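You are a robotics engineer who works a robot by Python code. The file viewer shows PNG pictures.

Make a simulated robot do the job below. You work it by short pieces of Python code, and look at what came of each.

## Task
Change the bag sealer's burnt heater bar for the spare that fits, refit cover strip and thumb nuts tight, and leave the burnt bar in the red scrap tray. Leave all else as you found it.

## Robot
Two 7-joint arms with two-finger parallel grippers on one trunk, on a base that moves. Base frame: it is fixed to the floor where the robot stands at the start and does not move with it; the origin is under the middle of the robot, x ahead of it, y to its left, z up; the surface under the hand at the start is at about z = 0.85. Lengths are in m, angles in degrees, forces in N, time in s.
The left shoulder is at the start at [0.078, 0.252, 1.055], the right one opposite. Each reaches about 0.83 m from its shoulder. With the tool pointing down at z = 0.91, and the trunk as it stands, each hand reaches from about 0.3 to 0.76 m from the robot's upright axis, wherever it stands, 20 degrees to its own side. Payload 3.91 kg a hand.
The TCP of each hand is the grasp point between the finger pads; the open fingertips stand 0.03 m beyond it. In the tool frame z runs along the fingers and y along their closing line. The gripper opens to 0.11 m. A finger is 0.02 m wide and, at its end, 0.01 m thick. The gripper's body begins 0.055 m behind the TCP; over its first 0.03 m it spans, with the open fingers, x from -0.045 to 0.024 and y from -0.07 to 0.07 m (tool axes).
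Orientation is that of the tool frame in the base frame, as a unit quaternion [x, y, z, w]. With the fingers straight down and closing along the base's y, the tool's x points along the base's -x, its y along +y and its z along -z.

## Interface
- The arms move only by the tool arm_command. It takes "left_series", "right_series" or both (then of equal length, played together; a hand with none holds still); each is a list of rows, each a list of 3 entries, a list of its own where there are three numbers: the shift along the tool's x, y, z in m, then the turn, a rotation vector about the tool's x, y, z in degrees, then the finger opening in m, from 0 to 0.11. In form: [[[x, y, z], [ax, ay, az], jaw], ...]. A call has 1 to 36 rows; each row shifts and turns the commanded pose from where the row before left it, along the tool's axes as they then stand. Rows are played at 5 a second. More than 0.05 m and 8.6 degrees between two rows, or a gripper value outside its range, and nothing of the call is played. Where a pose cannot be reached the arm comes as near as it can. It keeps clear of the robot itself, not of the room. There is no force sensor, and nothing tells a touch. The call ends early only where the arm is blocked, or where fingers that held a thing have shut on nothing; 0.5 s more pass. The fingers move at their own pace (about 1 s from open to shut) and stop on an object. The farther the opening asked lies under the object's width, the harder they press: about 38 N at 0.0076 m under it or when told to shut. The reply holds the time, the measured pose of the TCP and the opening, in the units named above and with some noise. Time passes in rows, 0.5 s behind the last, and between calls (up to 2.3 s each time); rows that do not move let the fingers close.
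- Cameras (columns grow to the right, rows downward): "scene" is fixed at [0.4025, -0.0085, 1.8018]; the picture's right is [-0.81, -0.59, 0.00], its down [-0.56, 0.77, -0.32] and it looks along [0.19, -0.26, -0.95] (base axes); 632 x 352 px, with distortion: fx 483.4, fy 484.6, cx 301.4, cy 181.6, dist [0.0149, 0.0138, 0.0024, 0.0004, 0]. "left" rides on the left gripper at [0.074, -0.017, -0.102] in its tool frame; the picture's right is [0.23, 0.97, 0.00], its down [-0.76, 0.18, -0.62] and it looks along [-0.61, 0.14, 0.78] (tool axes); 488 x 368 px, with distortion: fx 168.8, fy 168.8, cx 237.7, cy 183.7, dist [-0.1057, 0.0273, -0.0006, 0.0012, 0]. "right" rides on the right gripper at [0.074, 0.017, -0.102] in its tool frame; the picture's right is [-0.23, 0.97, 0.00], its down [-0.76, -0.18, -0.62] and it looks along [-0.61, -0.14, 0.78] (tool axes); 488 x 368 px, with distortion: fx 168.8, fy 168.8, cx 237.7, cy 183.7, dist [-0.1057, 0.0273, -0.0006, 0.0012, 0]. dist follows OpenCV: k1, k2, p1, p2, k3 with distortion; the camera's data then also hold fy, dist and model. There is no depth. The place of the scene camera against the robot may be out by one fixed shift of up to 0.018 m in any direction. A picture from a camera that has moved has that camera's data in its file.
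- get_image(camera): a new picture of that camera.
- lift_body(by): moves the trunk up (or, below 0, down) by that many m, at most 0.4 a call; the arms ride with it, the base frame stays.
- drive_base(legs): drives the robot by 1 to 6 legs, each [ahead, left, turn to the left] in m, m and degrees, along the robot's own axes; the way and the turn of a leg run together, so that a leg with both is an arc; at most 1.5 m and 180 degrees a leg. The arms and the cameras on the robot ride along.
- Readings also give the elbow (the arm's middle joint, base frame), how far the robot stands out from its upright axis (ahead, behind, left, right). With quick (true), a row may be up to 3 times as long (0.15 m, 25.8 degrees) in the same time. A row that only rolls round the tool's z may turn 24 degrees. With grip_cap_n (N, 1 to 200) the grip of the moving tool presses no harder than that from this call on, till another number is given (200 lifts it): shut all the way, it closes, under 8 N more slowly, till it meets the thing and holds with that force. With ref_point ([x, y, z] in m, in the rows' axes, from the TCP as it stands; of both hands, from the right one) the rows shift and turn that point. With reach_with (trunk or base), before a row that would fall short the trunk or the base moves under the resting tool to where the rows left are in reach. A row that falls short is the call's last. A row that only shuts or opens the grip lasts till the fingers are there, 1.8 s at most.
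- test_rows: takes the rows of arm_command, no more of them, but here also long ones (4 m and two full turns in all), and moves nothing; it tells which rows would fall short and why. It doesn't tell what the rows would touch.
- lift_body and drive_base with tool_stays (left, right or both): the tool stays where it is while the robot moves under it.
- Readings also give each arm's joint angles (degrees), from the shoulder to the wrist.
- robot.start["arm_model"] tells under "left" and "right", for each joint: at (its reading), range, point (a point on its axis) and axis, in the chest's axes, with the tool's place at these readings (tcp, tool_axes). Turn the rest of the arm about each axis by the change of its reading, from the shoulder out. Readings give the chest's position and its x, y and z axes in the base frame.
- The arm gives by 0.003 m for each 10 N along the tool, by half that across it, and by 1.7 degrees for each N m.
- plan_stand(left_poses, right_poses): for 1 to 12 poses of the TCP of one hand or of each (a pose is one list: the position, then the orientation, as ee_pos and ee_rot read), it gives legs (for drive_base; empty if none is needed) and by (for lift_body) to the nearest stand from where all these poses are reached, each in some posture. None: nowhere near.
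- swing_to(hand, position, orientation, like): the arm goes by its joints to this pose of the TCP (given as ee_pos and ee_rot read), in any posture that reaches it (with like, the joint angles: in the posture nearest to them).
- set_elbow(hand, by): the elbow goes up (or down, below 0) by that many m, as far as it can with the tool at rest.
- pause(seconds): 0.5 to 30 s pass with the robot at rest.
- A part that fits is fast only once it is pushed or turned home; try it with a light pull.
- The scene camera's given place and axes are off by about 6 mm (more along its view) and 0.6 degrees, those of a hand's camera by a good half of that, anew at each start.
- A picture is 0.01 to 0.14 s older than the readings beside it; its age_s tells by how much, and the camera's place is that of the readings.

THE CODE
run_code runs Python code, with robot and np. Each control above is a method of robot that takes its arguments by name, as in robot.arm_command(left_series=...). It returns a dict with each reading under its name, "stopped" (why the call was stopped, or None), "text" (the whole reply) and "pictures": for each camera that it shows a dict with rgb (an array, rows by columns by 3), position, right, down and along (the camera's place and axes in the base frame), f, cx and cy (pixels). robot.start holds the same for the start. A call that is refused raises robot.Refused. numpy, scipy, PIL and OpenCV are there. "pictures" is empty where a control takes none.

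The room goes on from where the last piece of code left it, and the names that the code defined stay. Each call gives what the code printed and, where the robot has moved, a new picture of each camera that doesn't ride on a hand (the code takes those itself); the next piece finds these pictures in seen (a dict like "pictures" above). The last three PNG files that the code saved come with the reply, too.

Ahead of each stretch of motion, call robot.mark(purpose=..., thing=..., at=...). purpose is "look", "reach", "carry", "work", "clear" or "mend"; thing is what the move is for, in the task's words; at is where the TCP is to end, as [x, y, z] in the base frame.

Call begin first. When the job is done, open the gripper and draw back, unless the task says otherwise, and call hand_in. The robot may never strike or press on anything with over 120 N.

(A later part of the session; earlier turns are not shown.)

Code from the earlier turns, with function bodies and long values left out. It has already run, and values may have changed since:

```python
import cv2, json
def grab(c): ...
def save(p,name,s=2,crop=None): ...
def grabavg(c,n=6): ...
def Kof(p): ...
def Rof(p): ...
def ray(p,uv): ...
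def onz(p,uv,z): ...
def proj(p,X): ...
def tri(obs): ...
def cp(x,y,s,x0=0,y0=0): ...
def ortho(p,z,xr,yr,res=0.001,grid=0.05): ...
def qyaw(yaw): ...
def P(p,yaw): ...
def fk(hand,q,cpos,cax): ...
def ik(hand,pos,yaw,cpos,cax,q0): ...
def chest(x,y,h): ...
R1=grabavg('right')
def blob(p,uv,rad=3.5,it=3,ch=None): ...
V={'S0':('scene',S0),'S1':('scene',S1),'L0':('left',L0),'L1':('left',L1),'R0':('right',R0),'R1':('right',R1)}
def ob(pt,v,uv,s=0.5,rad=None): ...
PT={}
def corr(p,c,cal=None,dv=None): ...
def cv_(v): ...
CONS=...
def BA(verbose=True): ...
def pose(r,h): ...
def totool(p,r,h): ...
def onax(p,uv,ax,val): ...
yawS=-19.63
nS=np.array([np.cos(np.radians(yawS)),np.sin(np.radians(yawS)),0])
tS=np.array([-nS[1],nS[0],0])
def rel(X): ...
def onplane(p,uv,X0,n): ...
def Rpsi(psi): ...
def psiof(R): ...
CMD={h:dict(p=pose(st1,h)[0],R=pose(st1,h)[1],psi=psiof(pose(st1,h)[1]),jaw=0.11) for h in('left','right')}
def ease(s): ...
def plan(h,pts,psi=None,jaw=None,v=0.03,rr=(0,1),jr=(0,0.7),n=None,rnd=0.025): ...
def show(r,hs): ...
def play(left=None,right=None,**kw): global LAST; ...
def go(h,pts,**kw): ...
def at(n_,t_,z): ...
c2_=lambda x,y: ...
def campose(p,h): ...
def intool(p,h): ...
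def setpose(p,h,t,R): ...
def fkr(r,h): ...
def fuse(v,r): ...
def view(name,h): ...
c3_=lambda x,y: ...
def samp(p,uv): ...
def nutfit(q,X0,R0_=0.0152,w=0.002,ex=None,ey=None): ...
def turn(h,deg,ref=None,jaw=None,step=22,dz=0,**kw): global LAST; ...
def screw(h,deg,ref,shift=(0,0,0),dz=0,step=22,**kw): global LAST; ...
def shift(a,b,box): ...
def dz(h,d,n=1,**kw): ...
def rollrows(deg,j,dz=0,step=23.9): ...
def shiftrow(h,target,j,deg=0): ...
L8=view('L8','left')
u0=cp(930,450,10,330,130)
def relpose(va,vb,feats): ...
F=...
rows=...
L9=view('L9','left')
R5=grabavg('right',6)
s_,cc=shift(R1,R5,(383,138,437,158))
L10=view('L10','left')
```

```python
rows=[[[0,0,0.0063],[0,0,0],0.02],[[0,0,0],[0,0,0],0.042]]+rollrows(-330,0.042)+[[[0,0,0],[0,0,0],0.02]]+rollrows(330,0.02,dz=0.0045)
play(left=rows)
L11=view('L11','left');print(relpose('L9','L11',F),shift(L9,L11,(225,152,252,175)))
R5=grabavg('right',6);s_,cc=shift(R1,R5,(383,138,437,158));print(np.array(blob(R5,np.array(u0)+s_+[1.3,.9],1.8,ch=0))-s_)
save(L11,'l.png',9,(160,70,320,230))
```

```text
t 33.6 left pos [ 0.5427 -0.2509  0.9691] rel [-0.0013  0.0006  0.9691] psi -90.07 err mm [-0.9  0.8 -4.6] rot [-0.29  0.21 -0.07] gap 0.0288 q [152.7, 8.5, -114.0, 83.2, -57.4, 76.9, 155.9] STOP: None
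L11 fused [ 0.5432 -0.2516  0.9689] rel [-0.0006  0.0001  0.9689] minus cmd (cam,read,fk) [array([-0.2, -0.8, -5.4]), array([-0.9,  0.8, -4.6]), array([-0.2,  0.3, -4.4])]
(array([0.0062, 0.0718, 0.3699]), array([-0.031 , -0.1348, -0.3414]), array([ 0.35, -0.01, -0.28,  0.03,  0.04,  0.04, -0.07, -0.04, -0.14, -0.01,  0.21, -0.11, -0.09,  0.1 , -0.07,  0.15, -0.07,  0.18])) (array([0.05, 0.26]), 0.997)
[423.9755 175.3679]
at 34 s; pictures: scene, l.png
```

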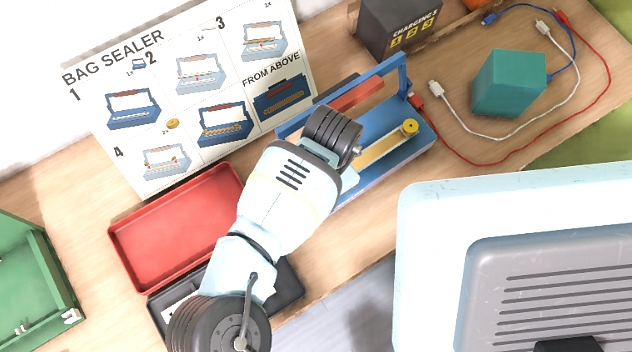

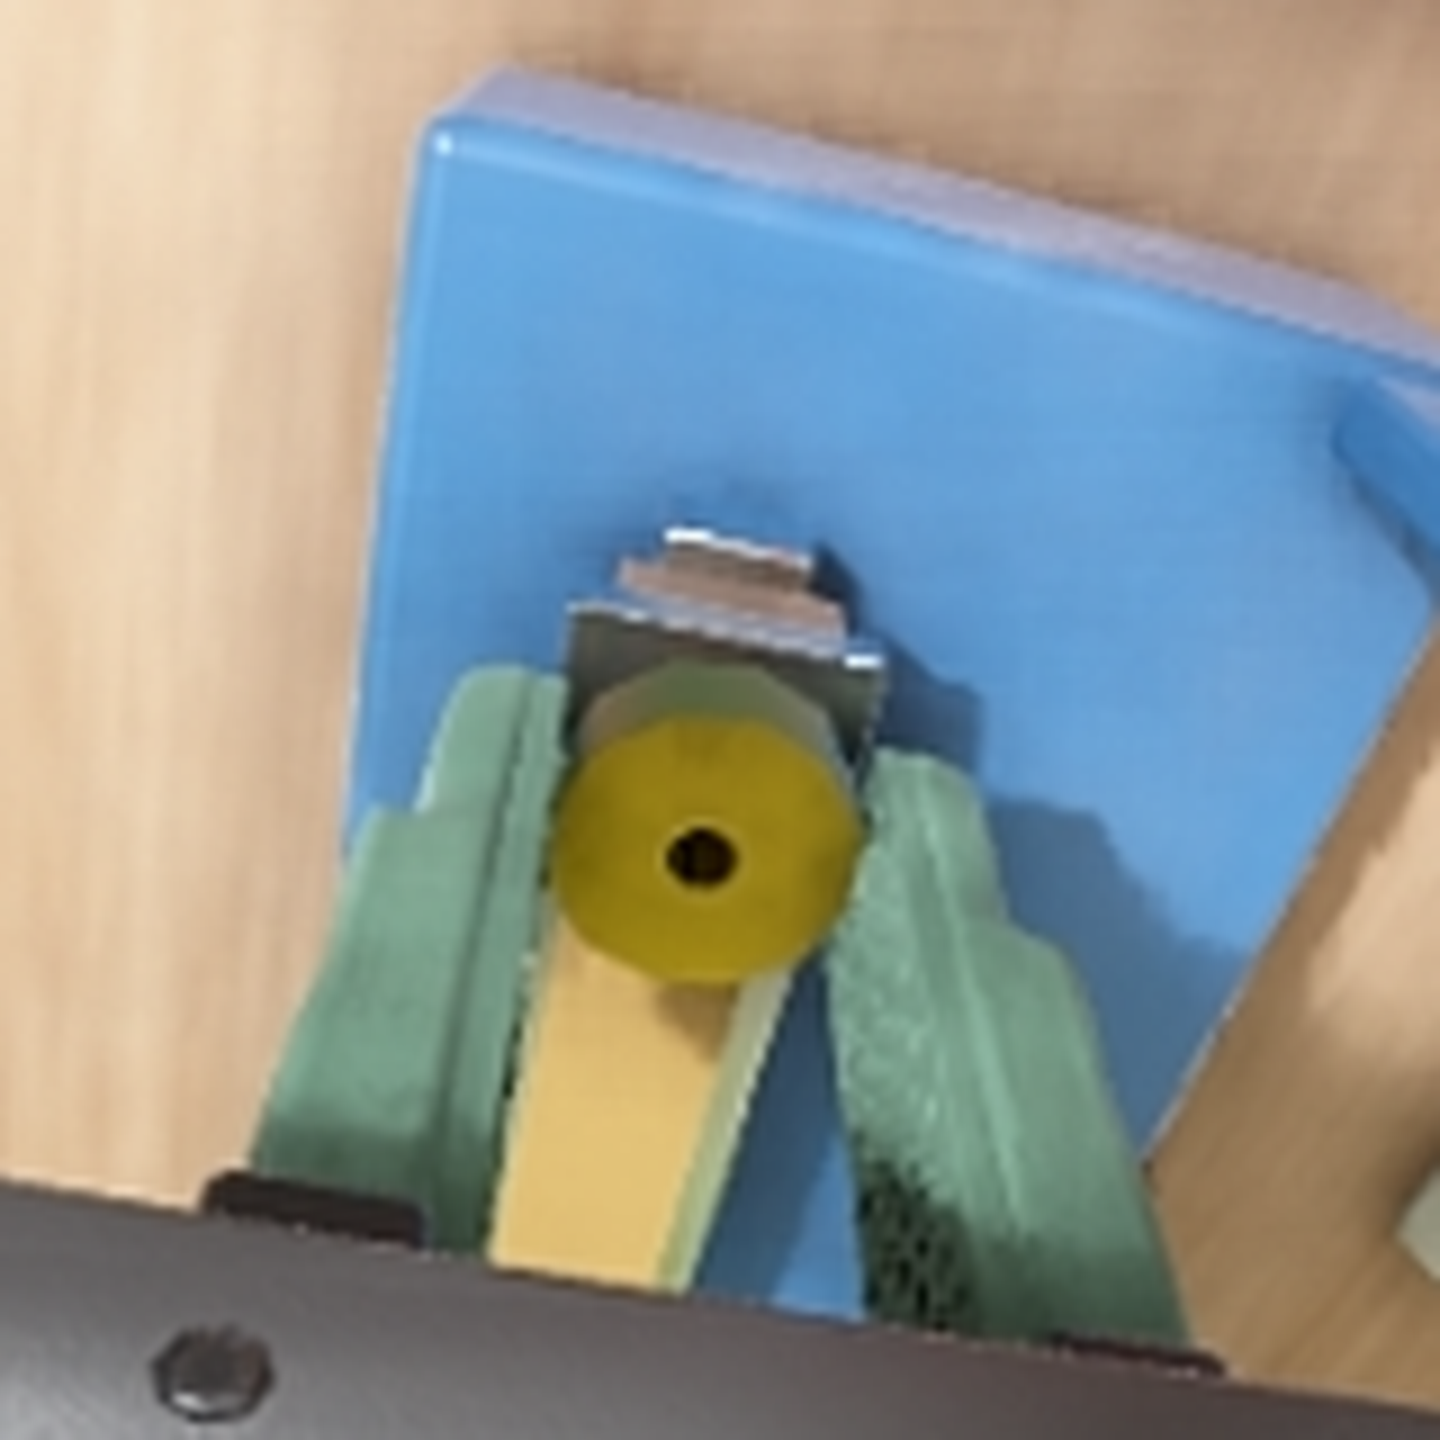

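```python
turnsA=(314+3*330)/360
play(left=[[[0,0,0.0035],[0,0,0],0.02],[[0,0,0],[0,0,0],0.042]]+rollrows(-330,0.042))
Bp=PT['nB'].copy()
robot.mark(purpose='reach',thing='right thumb nut',at=[float(Bp[0]),float(Bp[1]),0.965])
tp=at(-0.05,-0.235,1.09)
try:
    r=robot.swing_to(hand='right',position=tp.tolist(),orientation=qyaw(yawS-60).tolist(),like=[140,40,-85,98,100,-108,115])
    CMD['right']=dict(p=tp,R=Rpsi(-60),psi=-60,jaw=0.11);LAST=r;show(r,['left','right']);print(r['text'])
    R6=view('R6','right');save(R6,'r.png',3)
except robot.Refused as e: print(e)
```

```text
t 37.6 left pos [ 0.5434 -0.2516  0.9702] rel [-0.0004  0.0002  0.9702] psi -60.14 err mm [-0.2  0.1 -0. ] rot [ 0.09 -0.07 -0.14] gap 0.043 q [131.8, 11.8, -84.8, 82.9, -82.0, 98.2, -166.6] STOP: None
t 42.0 left pos [ 0.5434 -0.2517  0.97  ] rel [-0.0004  0.0001  0.97  ] psi -59.91 err mm [-0.2  0.  -0.2] rot [ 0.01 -0.16  0.09] gap 0.043 q [132.6, 11.8, -85.8, 82.9, -81.2, 97.4, -166.4] STOP: None
t 42.0 right pos [ 0.4185 -0.4571  1.089 ] rel [-0.049  -0.2353  1.089 ] psi -60.39 err mm [ 0.8 -0.7 -1. ] rot [-0.07 -0.09 -0.39] gap 0.11 q [150.6, 43.5, -88.7, 98.4, 113.7, -106.9, 117.5] STOP: None
time: 42.0
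left_ee_pos: [0.5434, -0.2517, 0.97]
left_ee_rot: [0.64, 0.769, 0.001, 0.001]
left_finger_gap: 0.043
left_joint angles: [132.6, 11.8, -85.8, 82.9, -81.2, 97.4, -166.4]
left_elbow: [0.5325, 0.0538, 1.1171]
right_ee_pos: [0.4185, -0.4571, 1.089]
right_ee_rot: [0.643, 0.766, 0.0, 0.001]
right_finger_gap: 0.11
right_joint angles: [150.6, 43.5, -88.7, 98.4, 113.7, -106.9, 117.5]
right_elbow: [0.1699, -0.6126, 1.1804]
trunk travel left (down, up): [-0.318, 0.196]
robot x, y, heading: [0.0455, -0.0725, -21.0]
stands out: [0.587, 0.313, 0.355, 0.527]
chest position: [0.1048, -0.0937, 1.0677]
chest axes: [[0.7857, -0.303, -0.5393], [0.3599, 0.933, 0.0001], [0.5031, -0.1941, 0.8421]]
R6 fused [ 0.4184 -0.4571  1.0898] rel [-0.0492 -0.2354  1.0898] minus cmd (cam,read,fk) [array([ 1. , -1.3, -0.6]), array([ 0.8, -0.7, -1. ]), array([0.2, 0.1, 0.9])]
at 42 s; pictures: scene, r.png
```

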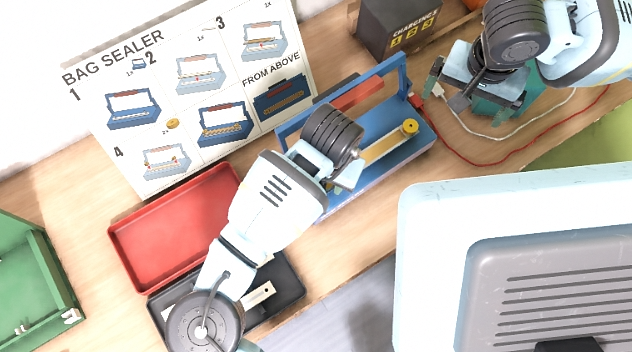

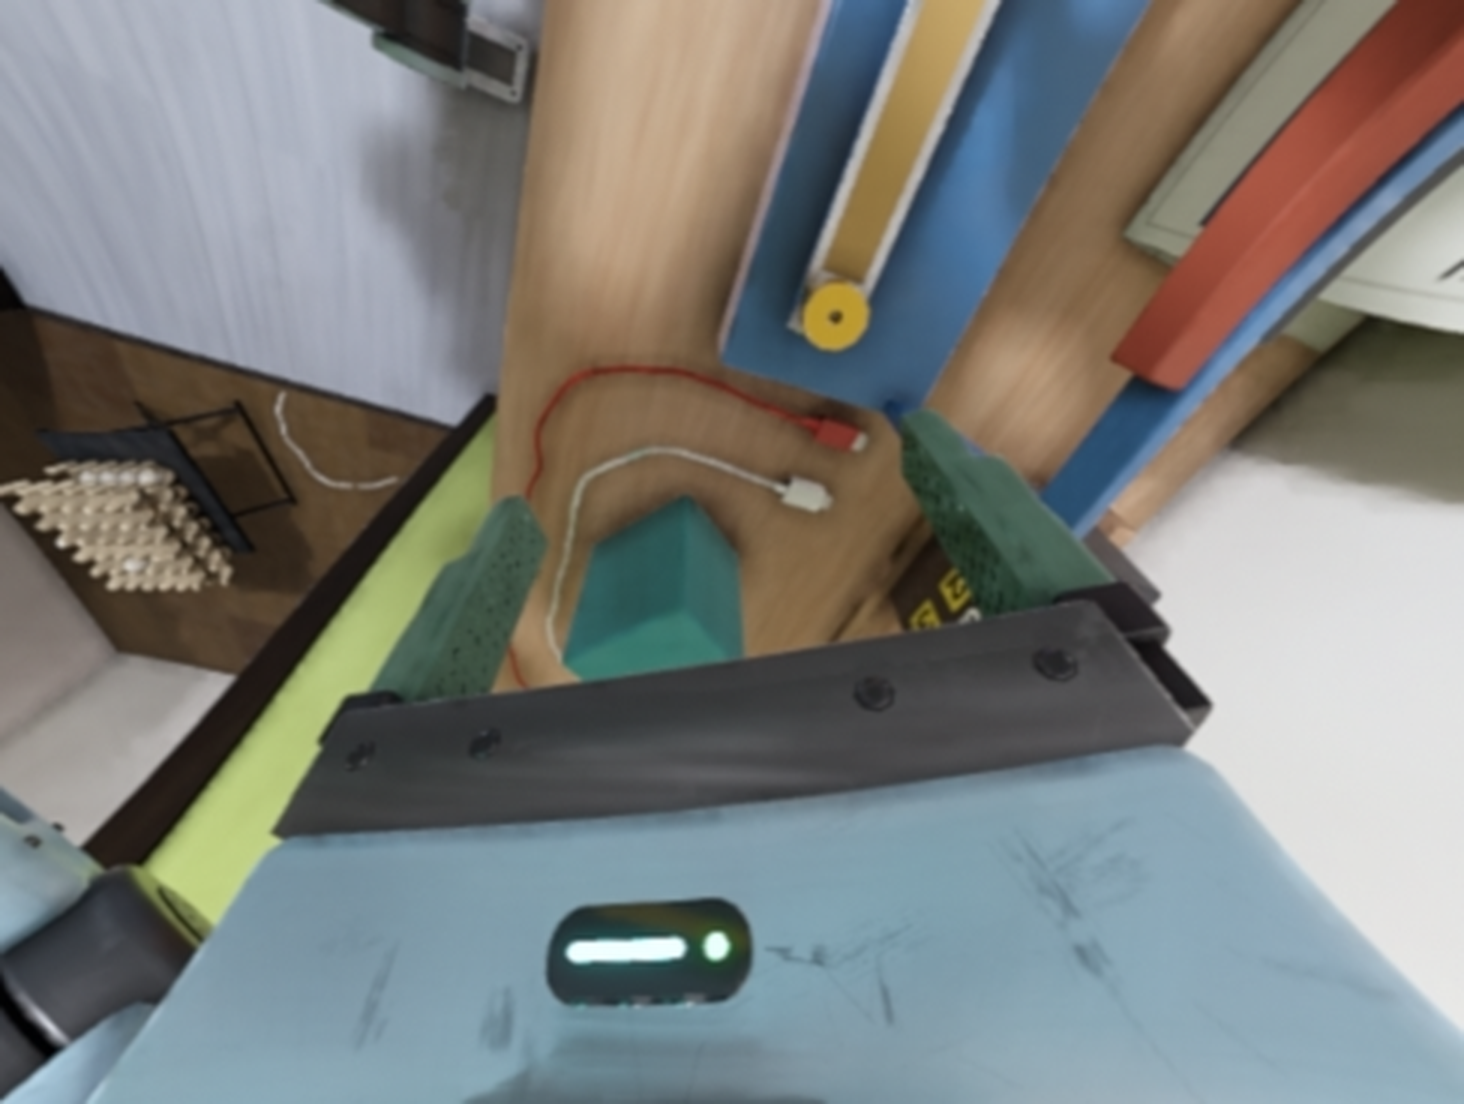

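```python
R6=view('R6','right')
f=nutfit(cv_('R6'),onz(cv_('R6'),cp(836,316,3),PT['nB'][2]),ex=nS,ey=tS,w=0.003);print(f,PT['nB'])
ob('nB','R6',proj(cv_('R6'),f[0])[0],.2);ob('c2','R6',cp(721,360,3),.8)
BA(False);print(PT['nA'],PT['nB'])
cB=np.r_[PT['nB'][:2],0.9655]
rows=plan('right',[cB+[0,0,0.04],cB],psi=-108,jaw=0.046,jr=(0,0.5),rr=(0,0.85),v=0.025)
print(len(rows),robot.test_rows(right_series=rows+rollrows(330,0.02))['text'])
play(right=rows)
```

```text
R6 fused [ 0.4184 -0.4571  1.0898] rel [-0.0492 -0.2354  1.0898] minus cmd (cam,read,fk) [array([ 1. , -1.3, -0.6]), array([ 0.8, -0.7, -1. ]), array([0.2, 0.1, 0.9])]
(array([ 0.477 , -0.441 ,  0.9472]), np.float64(30.04), np.float64(16.3), 0.15) [ 0.4769 -0.4406  0.9472]
cost 33.138472488621765 93
scene [-9.9922  1.9647  9.8248] [-0.1971 -0.2534  0.2223] sd [4.4 4.7 2.9]
left [ 0.2122  0.5574 -0.9548] [ 0.0442 -0.0149 -0.2503] sd [0.6 1.3 1.6]
right [ 0.782  -0.7639  0.0116] [-0.1008  0.1984  0.0508] sd [1.1 1.6 1.7]
[ 0.5437 -0.2519  0.9472] [ 0.4769 -0.4408  0.9472]
8 every row is in reach
t 44.0 right pos [ 0.4773 -0.4409  0.9673] rel [ 0.0009 -0.2003  0.9673] psi -107.91 err mm [ 0.4 -0.1  1.8] rot [-0.21 -0.1   0.09] gap 0.0459 q [141.9, 38.0, -99.2, 96.9, 105.2, -91.1, 164.2] STOP: None
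at 44 s; pictures: scene
```

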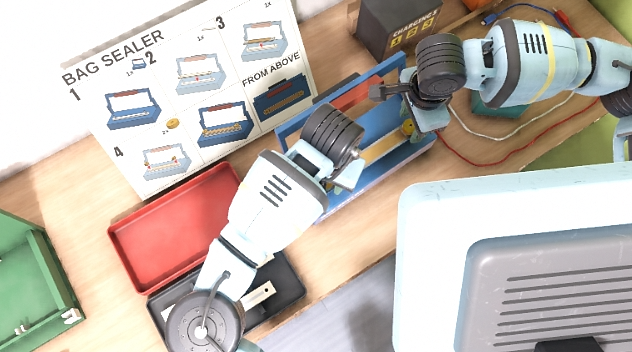

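```python
R7=view('R7','right');L12=view('L12','left')
def findnut(p,h,z,uv=None):
    q=intool(p,h);im=p['rgb'].astype(int)
    uv=uv or (237.7,164)
    g=cv2.GaussianBlur(im[...,0].astype(np.float32),(0,0),2)-cv2.GaussianBlur(im[...,0].astype(np.float32),(0,0),5)
    x0,y0=int(uv[0])-9,int(uv[1])-9;k=np.unravel_index(g[y0:y0+19,x0:x0+19].argmin(),(19,19))
    b=blob(p,(x0+k[1],y0+k[0]),6);f=nutfit(q,onz(q,b,z));f=nutfit(q,f[0]);return f,proj(q,f[0])[0],b
print(findnut(R7,'right',0.018),findnut(L12,'left',0.0185))
ob('nB','R7',findnut(R7,'right',0.018)[1],.2);BA(False);print(PT['nA'],PT['nB'])
print(findnut(R7,'right',0.018),findnut(L12,'left',0.0185))
save(R7,'r.png',9,(160,70,320,230))
```

```text
R7 fused [ 0.4767 -0.4404  0.9673] rel [ 0.0001 -0.2     0.9673] minus cmd (cam,read,fk) [array([-0.8,  0.7,  0.7]), array([ 0.4, -0.1,  1.8]), array([-0.3,  0.6,  2.9])]
L12 fused [ 0.5438 -0.2515  0.97  ] rel [-0.0001  0.0004  0.97  ] minus cmd (cam,read,fk) [array([ 0.7, -0.2, -0.4]), array([-0.1,  0. , -0.2]), array([-0.1,  0.8,  0.1])]
((array([ 0.0004, -0.0013,  0.018 ]), np.float64(28.7), np.float64(26.3), 0.1), array([234.4956, 165.7851]), (np.float64(234.58170235293318), np.float64(165.7708622584941))) ((array([-0.0008, -0.    ,  0.0185]), np.float64(29.52), np.float64(22.4), 0.07), array([237.3258, 165.3042]), (np.float64(237.27590996354138), np.float64(165.27642391004468)))
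cost 35.61415699797517 95
scene [-9.5518  1.6663 10.3225] [-0.2124 -0.2786  0.249 ] sd [4.3 4.7 2.8]
left [ 0.2657  0.8994 -1.2547] [ 0.0427 -0.0245 -0.2358] sd [0.6 1.3 1.5]
right [ 1.5674 -1.6782 -0.1668] [-0.2348  0.18    0.0588] sd [0.8 1.4 1.7]
[ 0.5436 -0.2518  0.948 ] [ 0.4768 -0.4401  0.9482]
((array([ 0.0009, -0.0005,  0.018 ]), np.float64(28.66), np.float64(26.3), 0.1), array([234.4922, 165.7884]), (np.float64(234.58170235293318), np.float64(165.7708622584941))) ((array([-0.0011,  0.0001,  0.0185]), np.float64(29.63), np.float64(22.5), 0.07), array([237.3262, 165.3048]), (np.float64(237.27590996354138), np.float64(165.27642391004468)))
at 44 s; pictures: r.png
```

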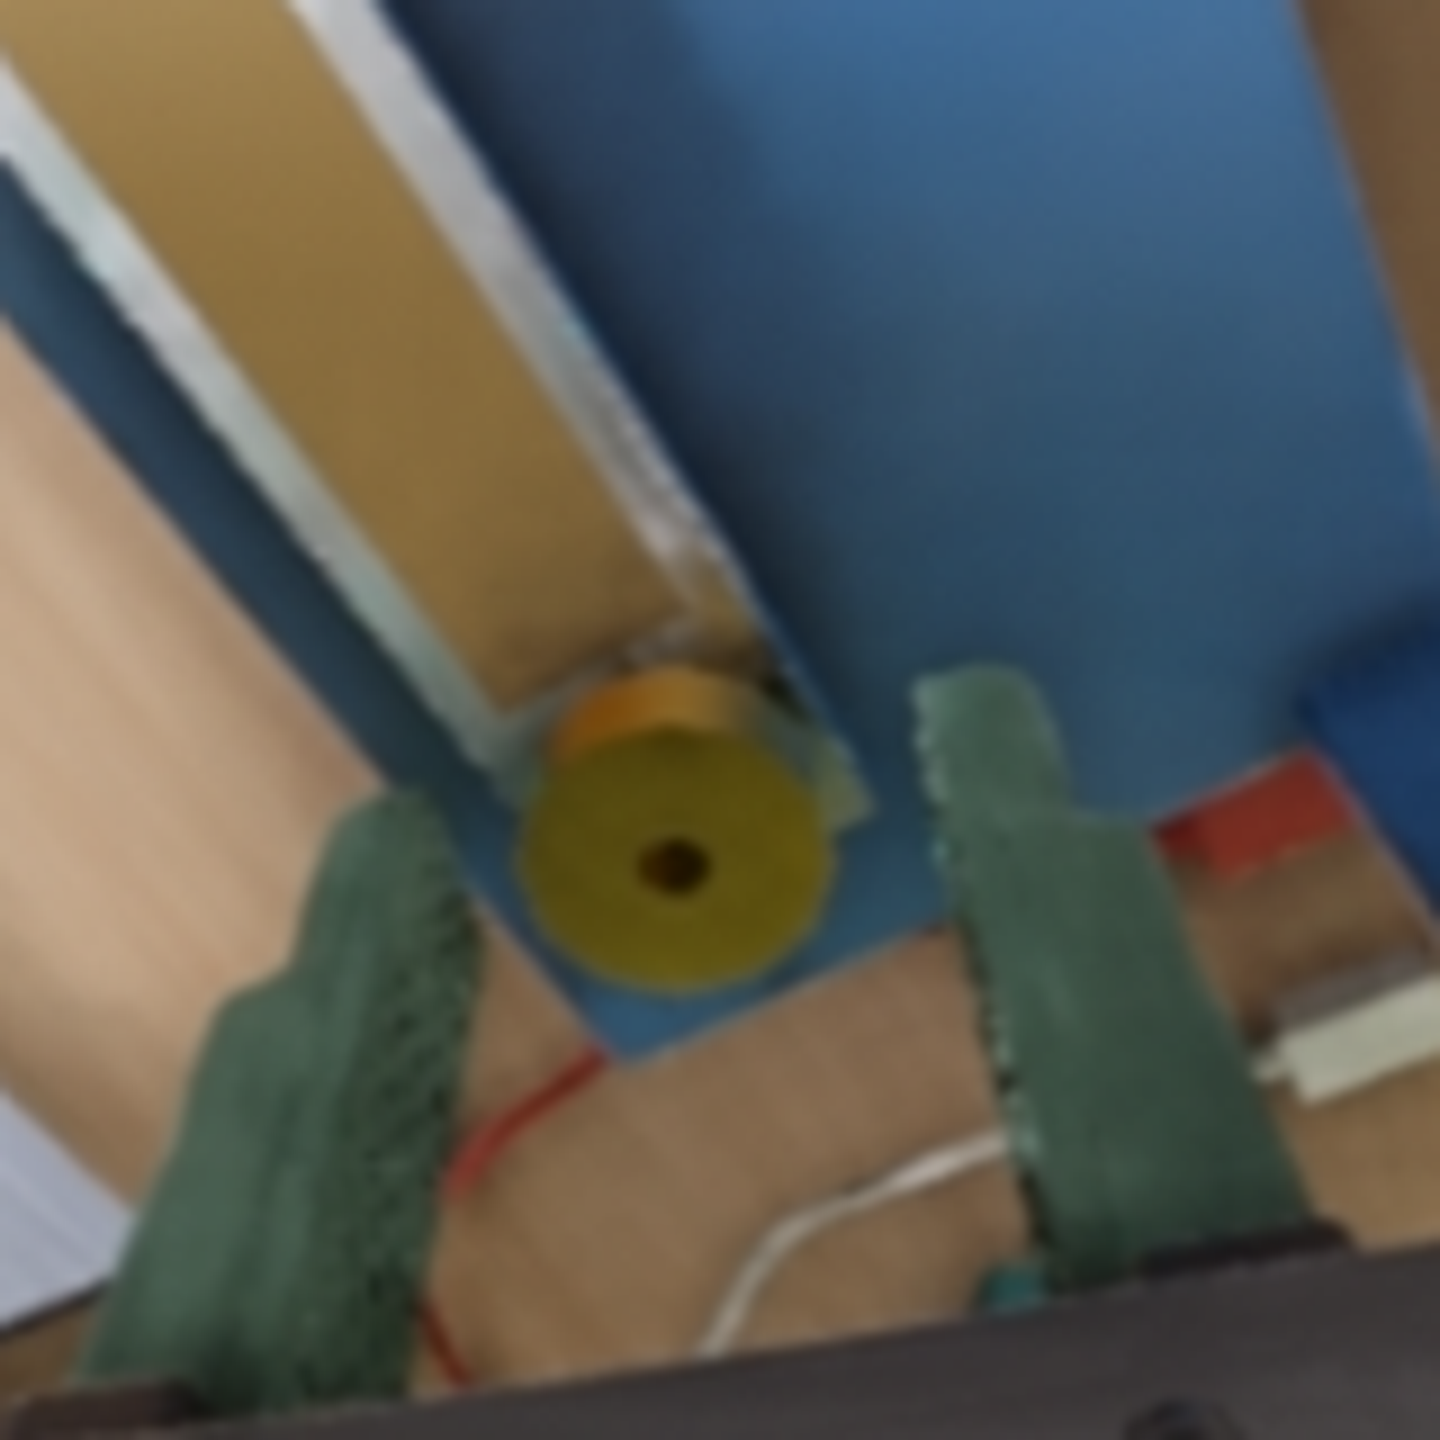

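```python
RT=intool(R7,'right');print([onz(RT,cp(*u,9,160,70),0.03) for u in[(418,790),(912,678),(482,935)]])
Z=[0,0,0]
lr=[[Z,Z,0.042],[Z,Z,0.02]]+rollrows(330,0.02,dz=0.004)
rr_=[[[0,-0.0006,0.0015],Z,0.04],[Z,Z,0.02]]+rollrows(330,0.02,dz=0.0015)
t_=robot.test_rows(left_series=lr,right_series=rr_)['text'];print(t_)
if t_.startswith('every'):
    robot.mark(purpose='work',thing='both thumb nuts (unscrew)',at=CMD['right']['p'].tolist())
    play(left=lr,right=rr_);turnsA+=330/360;turnsB=330/360
    L13=view('L13','left');R8=view('R8','right');print(findnut(R8,'right',0.018),findnut(L13,'left',0.0185))
    save(np.hstack([L13['rgb'][70:230,160:320],R8['rgb'][70:230,160:320]]),'l.png',6)
```

```text
[array([ 0.008, -0.025,  0.03 ]), array([0.0088, 0.0243, 0.03  ]), array([-0.0102, -0.0243,  0.03  ])]
every row is in reach
t 47.9 left pos [ 0.5434 -0.2508  0.9726] rel [-0.0005  0.0008  0.9726] psi -90.07 err mm [-0.2  0.9 -1.6] rot [ 0.25  0.04 -0.07] gap 0.027 q [152.1, 8.4, -113.3, 82.5, -57.8, 78.0, 155.9] STOP: None
t 47.9 right pos [ 0.4745 -0.4406  0.9666] rel [-0.0017 -0.2011  0.9666] psi -137.64 err mm [-1.9 -0.2  1.1] rot [0.09 0.13 0.36] gap 0.0271 q [128.4, 38.3, -81.2, 97.1, 96.4, -101.7, -163.9] STOP: None
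L13 fused [ 0.5433 -0.2513  0.973 ] rel [-0.0005  0.0003  0.973 ] minus cmd (cam,read,fk) [array([-0.1, -0.1, -1.6]), array([-0.2,  0.9, -1.6]), array([-0.7,  0.4, -0.3])]
R8 fused [ 0.4749 -0.4404  0.9668] rel [-0.0013 -0.2008  0.9668] minus cmd (cam,read,fk) [array([-1. ,  0.7,  0.4]), array([-1.9, -0.2,  1.1]), array([-1.4, -0.5,  2.5])]
((array([0.0004, 0.0005, 0.018 ]), np.float64(29.2), np.float64(23.3), 0.24), array([235.7846, 166.089 ]), (np.float64(235.68641207843106), np.float64(166.17348272501414))) ((array([-0.0013,  0.0001,  0.0185]), np.float64(29.47), np.float64(15.1), 0.2), array([237.3153, 165.5005]), (np.float64(237.22357215982652), np.float64(165.5592626929384)))
at 48 s; pictures: scene, l.png
```

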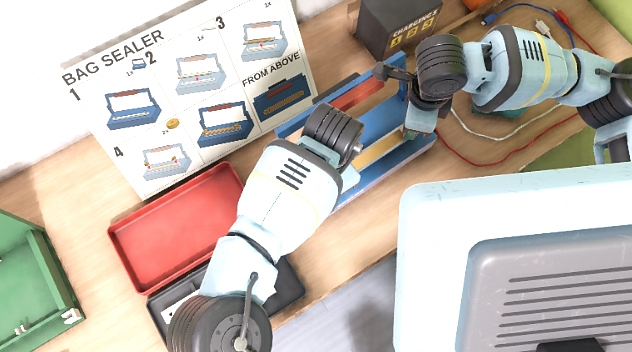

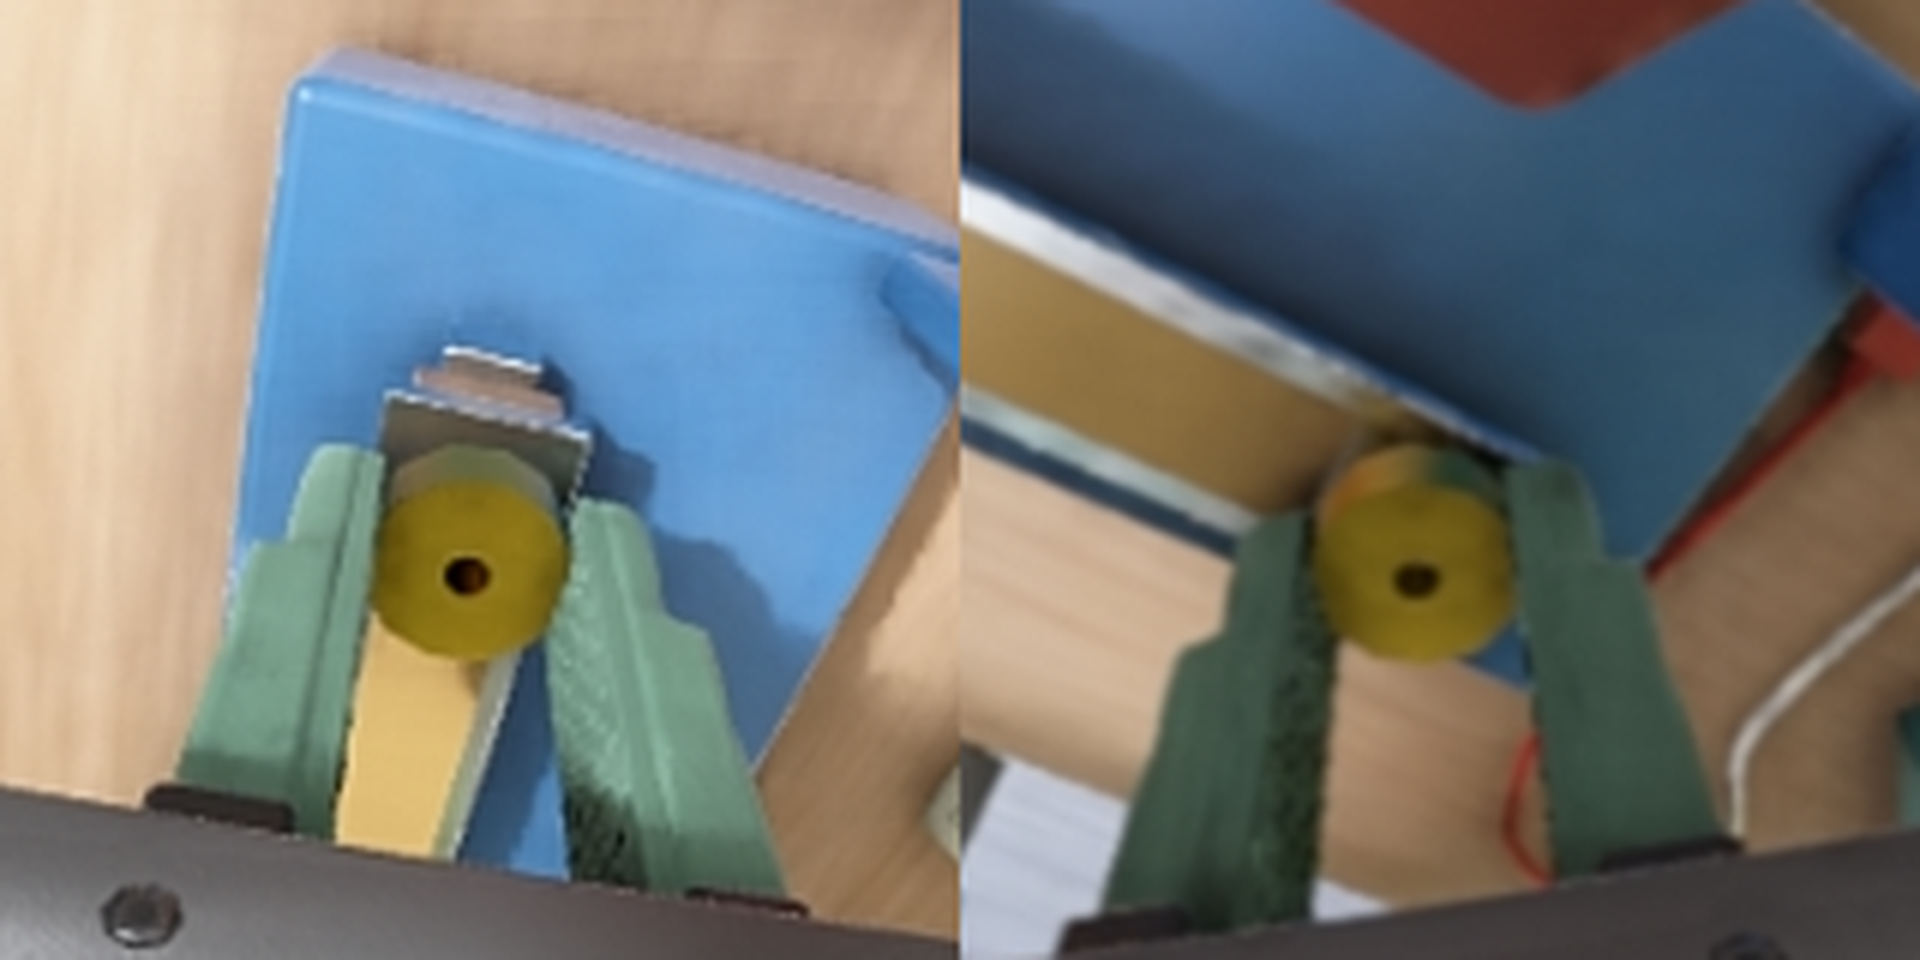

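```python
L13=view('L13','left');print(relpose('L11','L13',F))
FREE_A=dict(CMD['left'])
parkA=at(-0.105,0.03,0.888)
robot.mark(purpose='carry',thing='left thumb nut',at=parkA.tolist())
r=dz('left',0.004,1)
if r['left_ee_pos'][2]>0.9748:
    r=dz('left',0.018,2)
    L14=view('L14','left');save(L14,'l.png',12,(180,80,300,200));print(findnut(L14,'left',0.0185))
```

```text
L13 fused [ 0.5433 -0.2513  0.973 ] rel [-0.0005  0.0003  0.973 ] minus cmd (cam,read,fk) [array([-0.1, -0.1, -1.6]), array([-0.2,  0.9, -1.6]), array([-0.7,  0.4, -0.3])]
(array([ 0.1271, -0.1441,  2.4129]), array([ 0.4511, -0.0025,  0.5924]), array([-0.48, -0.05,  0.03,  0.4 ,  0.01,  0.01,  0.19,  0.49, -0.65, -0.97,  1.16,  0.12, -0.36,  0.27, -0.03,  0.24,  0.02,  0.71]))
t 48.5 left pos [ 0.5438 -0.252   0.9776] rel [ 0.0002 -0.0002  0.9776] psi -90.16 err mm [ 0.2 -0.3 -0.6] rot [ 0.25  0.04 -0.16] gap 0.027 q [152.4, 8.4, -113.1, 82.3, -57.6, 78.4, 155.6] STOP: None
t 49.4 left pos [ 0.5432 -0.2525  0.9953] rel [-0.0002 -0.0008  0.9953] psi -90.16 err mm [-0.4 -0.8 -0.9] rot [ 0.16 -0.03 -0.16] gap 0.027 q [153.6, 8.3, -112.0, 81.0, -56.5, 80.5, 154.9] STOP: None
L14 fused [ 0.5429 -0.2527  0.9955] rel [-0.0003 -0.0011  0.9955] minus cmd (cam,read,fk) [array([-0.3, -1.9, -1.1]), array([-0.4, -0.8, -0.9]), array([-1.3, -0.2, -0.2])]
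((array([-0.0013,  0.0002,  0.0185]), np.float64(29.43), np.float64(22.1), 0.13), array([237.3743, 165.5032]), (np.float64(237.1882283859397), np.float64(165.58016861650648)))
at 49 s; pictures: scene, l.png
```

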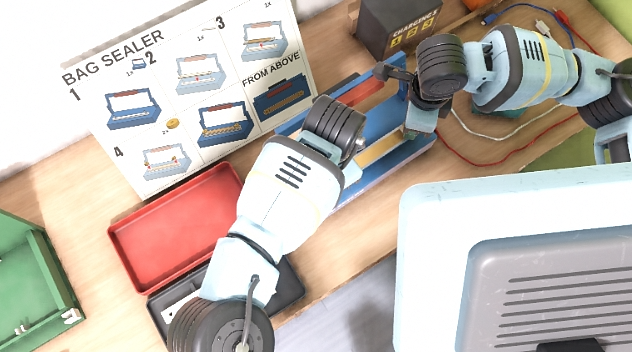

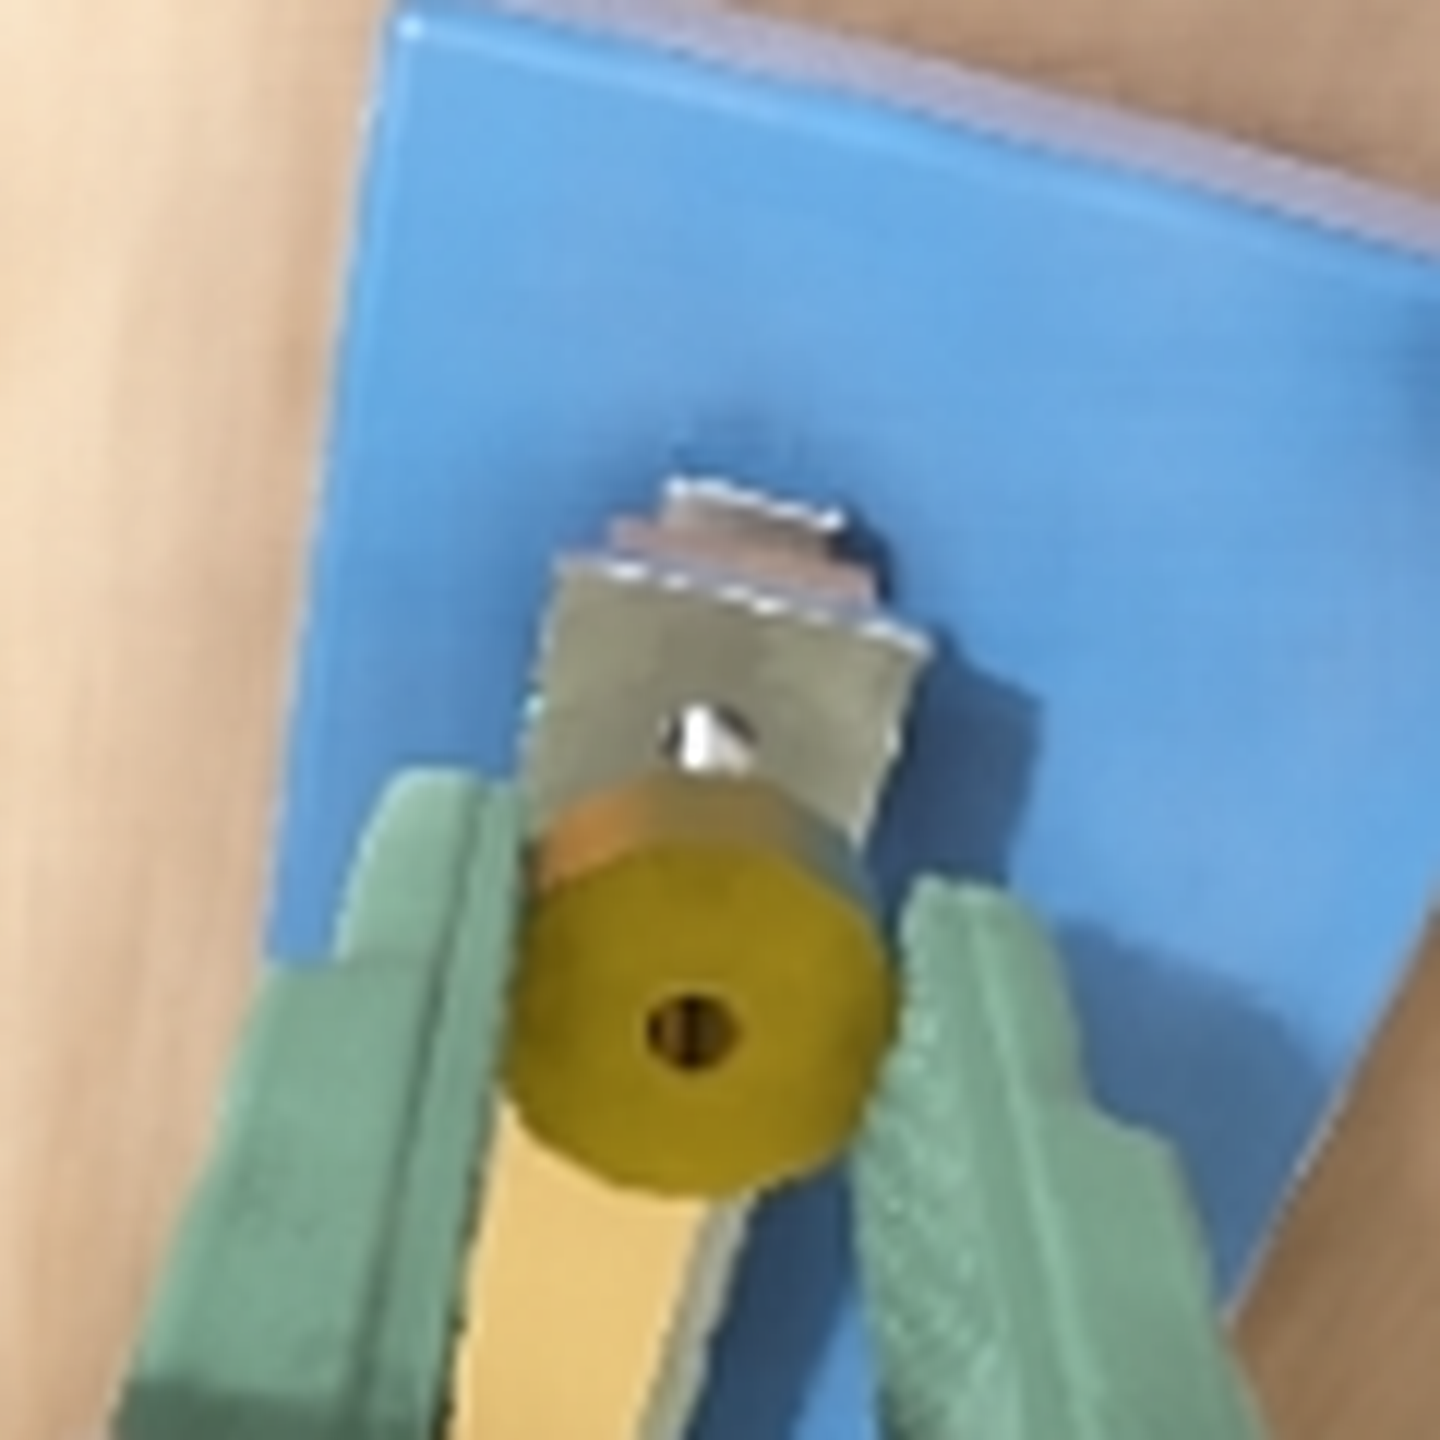

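```python
L14=view('L14','left')
c14=lambda x,y:cp(x,y,12,180,80);c5=lambda x,y:cp(x,y,9,160,70)
ob('c1','L14',c14(394,0),1);ob('c1','L6',c5(424,88),.8);ob('c1','L9',c5(426,110),.8);ob('c1','L7',c5(747,48),.8)
ob('k4','L14',c14(556,564),.6);ob('k4','L9',c5(570,606),.6);ob('k4','L6',c5(572,597),.6);ob('k4','L7',c5(662,582),.6)
ob('k5','L14',c14(933,641),.6);ob('k5','L9',c5(895,668),.6);ob('k5','L6',c5(902,663),.6);ob('k5','L7',c5(886,790),.6)
ob('b1','L14',c14(667,482),.6);ob('b1','L9',c5(666,532),.6);ob('b1','L6',c5(671,522),.6);ob('b1','L7',c5(752,556),.6);ob('b1','L3',c3_(815,738),.6);ob('b1','L2',c2_(897,662),.6);ob('b1','L0',cp(624,500,6,0,40),.8)
ob('b2','L14',c14(843,518),.6);ob('b2','L9',c5(814,561),.6);ob('b2','L6',c5(822,553),.6);ob('b2','L3',c3_(888,855),.6);ob('b2','L2',c2_(1005,780),.6);ob('b2','L0',cp(616,544,6,0,40),.8)
for v,u in [('L6',None),('L7',None),('L9',None)]:
    ob('nA'+v,v,findnut(V[v][1],'left',0.017)[1],.2);PT['nA'+v]=PT['nA'].copy()
CONS+=[lambda P:(P['nAL6']-P['nA']-[0,0,.0009])/0.0002,lambda P:(P['nAL7']-P['nA']-[0,0,.0009])/0.0002,lambda P:(P['nAL9']-P['nA']-[0,0,.0027])/0.0002]
BA()
for k in('k1','k2','k4','k5','b1','b2'):print(k,rel(PT[k]))
for z in(0.925,0.93,0.935):print(rel(onz(cv_('L14'),c14(708,740),z)),[rel(onz(cv_('L14'),c14(*u),z))[0] for u in[(660,735),(757,740),(680,740),(750,750)]])
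```

```text
L14 fused [ 0.5429 -0.2527  0.9955] rel [-0.0003 -0.0011  0.9955] minus cmd (cam,read,fk) [array([-0.3, -1.9, -1.1]), array([-0.4, -0.8, -0.9]), array([-1.3, -0.2, -0.2])]
cost 49.25563320566602 139
scene [-9.5169  1.5686 10.5387] [-0.2162 -0.2755  0.2497] sd [4.3 4.7 2.7]
left [ 0.2366  0.8803 -1.2344] [ 0.0543 -0.0285 -0.2385] sd [0.5 1.3 1.5]
right [ 1.5535 -1.6205 -0.1272] [-0.2258  0.1796  0.0622] sd [0.8 1.3 1.7]
b1 [ 0.5421 -0.2326  0.9182] [0.4 0.6 2.4] L14:0.1 L9:0.3 L6:0.1 L7:0.3 L3:0.5 L2:0.4 L0:0.9
b2 [ 0.5571 -0.2379  0.9174] [0.5 0.7 2.5] L14:0.2 L9:0.3 L6:0.2 L3:0.1 L2:0.4 L0:0.3
c1 [ 0.523  -0.1924  0.9045] [0.4 0.5 2.2] S0:0.5 L0:0.3 L1:0.8 R1:0.1 L2:0.4 L3:0.4 L4:0.4 L14:0.7 L6:0.5 L9:0.4 L7:0.8
c1b [ 0.523  -0.1928  0.8563] [0.6 0.6 2.4] S0:0.5 L0:0.4 L1:1.0 R1:0.3
c2 [ 0.424  -0.4723  0.9045] [0.8 1.  2.2] S0:0.1 L1:0.3 R0:1.3 R6:0.4
c2b [ 0.4239 -0.4723  0.8564] [0.8 1.  2.4] L1:0.1 R0:0.3 S0:0.6
h1 [ 0.5633 -0.086   0.8747] [0.8 0.7 2.2] S0:0.2 L0:0.2 L1:0.1 R0:0.2
h2 [0.639  0.0993 0.8747] [1.3 1.2 2.2] S0:0.1 L0:0.0 L1:0.1 R0:0.2
h3 [ 0.5223 -0.0376  0.8748] [0.8 0.7 2.2] S1:1.6 L0:0.2 L1:0.2 R0:0.1
h4 [0.5754 0.0923 0.8748] [1.2 1.2 2.2] L0:0.1 L1:0.1 R0:0.0
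hd1 [ 0.6437 -0.2461  1.0388] [1.5 1.2 2.3] S0:1.0 L0:0.7 R1:0.9
hd2 [ 0.5506 -0.5037  1.0426] [1.8 3.4 3.4] S0:0.2 L1:0.1
k1 [ 0.5334 -0.2332  0.9319] [0.7 0.8 2.8] L2:0.2 L1:0.1 L0:0.4 S0:0.3 L3:0.1
k2 [ 0.5612 -0.244   0.9356] [1.3 1.6 4.1] L2:0.3 S0:0.6 L0:0.7
k3 [ 0.4585 -0.4532  0.9235] [0.9 1.8 3.3] L1:0.3 S0:0.7 R0:0.9
k4 [ 0.5329 -0.2332  0.9337] [0.5 1.  3.1] L14:0.3 L9:0.1 L6:0.1 L7:0.2
k5 [ 0.5639 -0.2459  0.9285] [0.6 1.3 3.3] L14:0.1 L9:0.4 L6:0.3 L7:0.7
nA [ 0.5436 -0.2519  0.948 ] [0.3 0.4 1.9] S0:0.1 L0:0.0 L1:0.0 R0:0.0 R1:0.1 L2:0.1 L3:0.0 L4:0.1
nAL6 [ 0.5437 -0.2519  0.9489] [0.4 0.4 1.9] L6:0.1
nAL7 [ 0.5435 -0.2519  0.9489] [0.4 0.4 1.9] L7:0.1
nAL9 [ 0.5436 -0.2519  0.9508] [0.4 0.4 1.9] L9:0.1
nB [ 0.4767 -0.4401  0.9482] [0.5 0.5 1.9] S0:0.1 L1:0.1 R0:0.1 R6:0.1 R7:0.0
pad1 [ 0.5947 -0.303   1.0333] [1.6 0.7 2. ] S0:0.2 R1:1.3 L0:1.7 L4:0.2
pad2 [ 0.5983 -0.3049  1.0463] [1.9 0.7 2. ] L4:0.1 S0:0.6
k1 [-0.0159  0.0142  0.9319]
k2 [0.0139 0.0134 0.9356]
k4 [-0.0163  0.014   0.9337]
k5 [0.0172 0.0125 0.9285]
b1 [-0.0079  0.0177  0.9182]
b2 [0.008  0.0177 0.9174]
[ 0.0005 -0.0026  0.925 ] [np.float64(-0.003856713476000285), np.float64(0.0049300047313126484), np.float64(-0.001959415360251301), np.float64(0.004542929156087168)]
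[ 0.     -0.0004  0.93  ] [np.float64(-0.004246172390484847), np.float64(0.0042881893307860925), np.float64(-0.0024033650953320398), np.float64(0.003912230651504339)]
[-0.0005  0.0018  0.935 ] [np.float64(-0.004635631304969295), np.float64(0.003646373930259623), np.float64(-0.0028473148304127777), np.float64(0.003281532146921387)]
at 49 s; pictures: none, as the robot has not moved
```

```python
parkA=at(-0.105,0.03,0.896)
lr=plan('left',[at(-0.105,0.03,0.99),parkA],n=13,rnd=0.04)+[[[0,0,0.002],Z,0.02]]*4
rr_=[[Z,Z,0.042]]*2+shiftrow('right',CMD['right']['p']+[-0.0005,0,-0.0005],0.042)+rollrows(-330,0.042)
t_=robot.test_rows(left_series=lr,right_series=rr_)['text'];print(t_)
if t_.startswith('every'):
    play(left=lr,right=rr_)
    L15=view('L15','left');R9=view('R9','right');print(findnut(R9,'right',0.018),findnut(L15,'left',0.0185))
    save(np.hstack([L15['rgb'][70:230,160:320],R9['rgb'][70:230,160:320]]),'l.png',6)
```

```text
every row is in reach
t 53.2 left pos [ 0.4544 -0.1878  0.8882] rel [-0.1055  0.0304  0.8882] psi -90.16 err mm [-0.4  0.6  0.2] rot [ 0.16 -0.03 -0.16] gap 0.027 q [158.7, 11.4, -124.7, 112.6, -61.6, 56.2, 172.4] STOP: None
t 53.2 right pos [ 0.476  -0.4415  0.9639] rel [ 0.     -0.2013  0.9639] psi -108.16 err mm [ 0.1 -1.1 -1.1] rot [-0.26  0.   -0.16] gap 0.0425 q [141.8, 38.1, -99.5, 97.1, 105.1, -90.8, 164.5] STOP: None
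L15 fused [ 0.4545 -0.188   0.8876] rel [-0.1054  0.0302  0.8876] minus cmd (cam,read,fk) [array([ 0.7, -0.2, -1.4]), array([-0.4,  0.6,  0.2]), array([-1.2,  0.6,  0.1])]
R9 fused [ 0.4757 -0.4408  0.9646] rel [-0.0005 -0.2008  0.9646] minus cmd (cam,read,fk) [array([ 0.3,  0.1, -0.5]), array([ 0.1, -1.1, -1.1]), array([-1. , -0.3,  0.5])]
((array([-0.001 , -0.0002,  0.018 ]), np.float64(29.54), np.float64(23.7), 0.09), array([235.3428, 167.5897]), (np.float64(235.26420705193178), np.float64(167.62899563189143))) ((array([-0.0013,  0.    ,  0.0185]), np.float64(29.27), np.float64(22.3), 0.09), array([237.2824, 165.5226]), (np.float64(237.2672260407968), np.float64(165.62107567117653)))
at 53 s; pictures: scene, l.png
```

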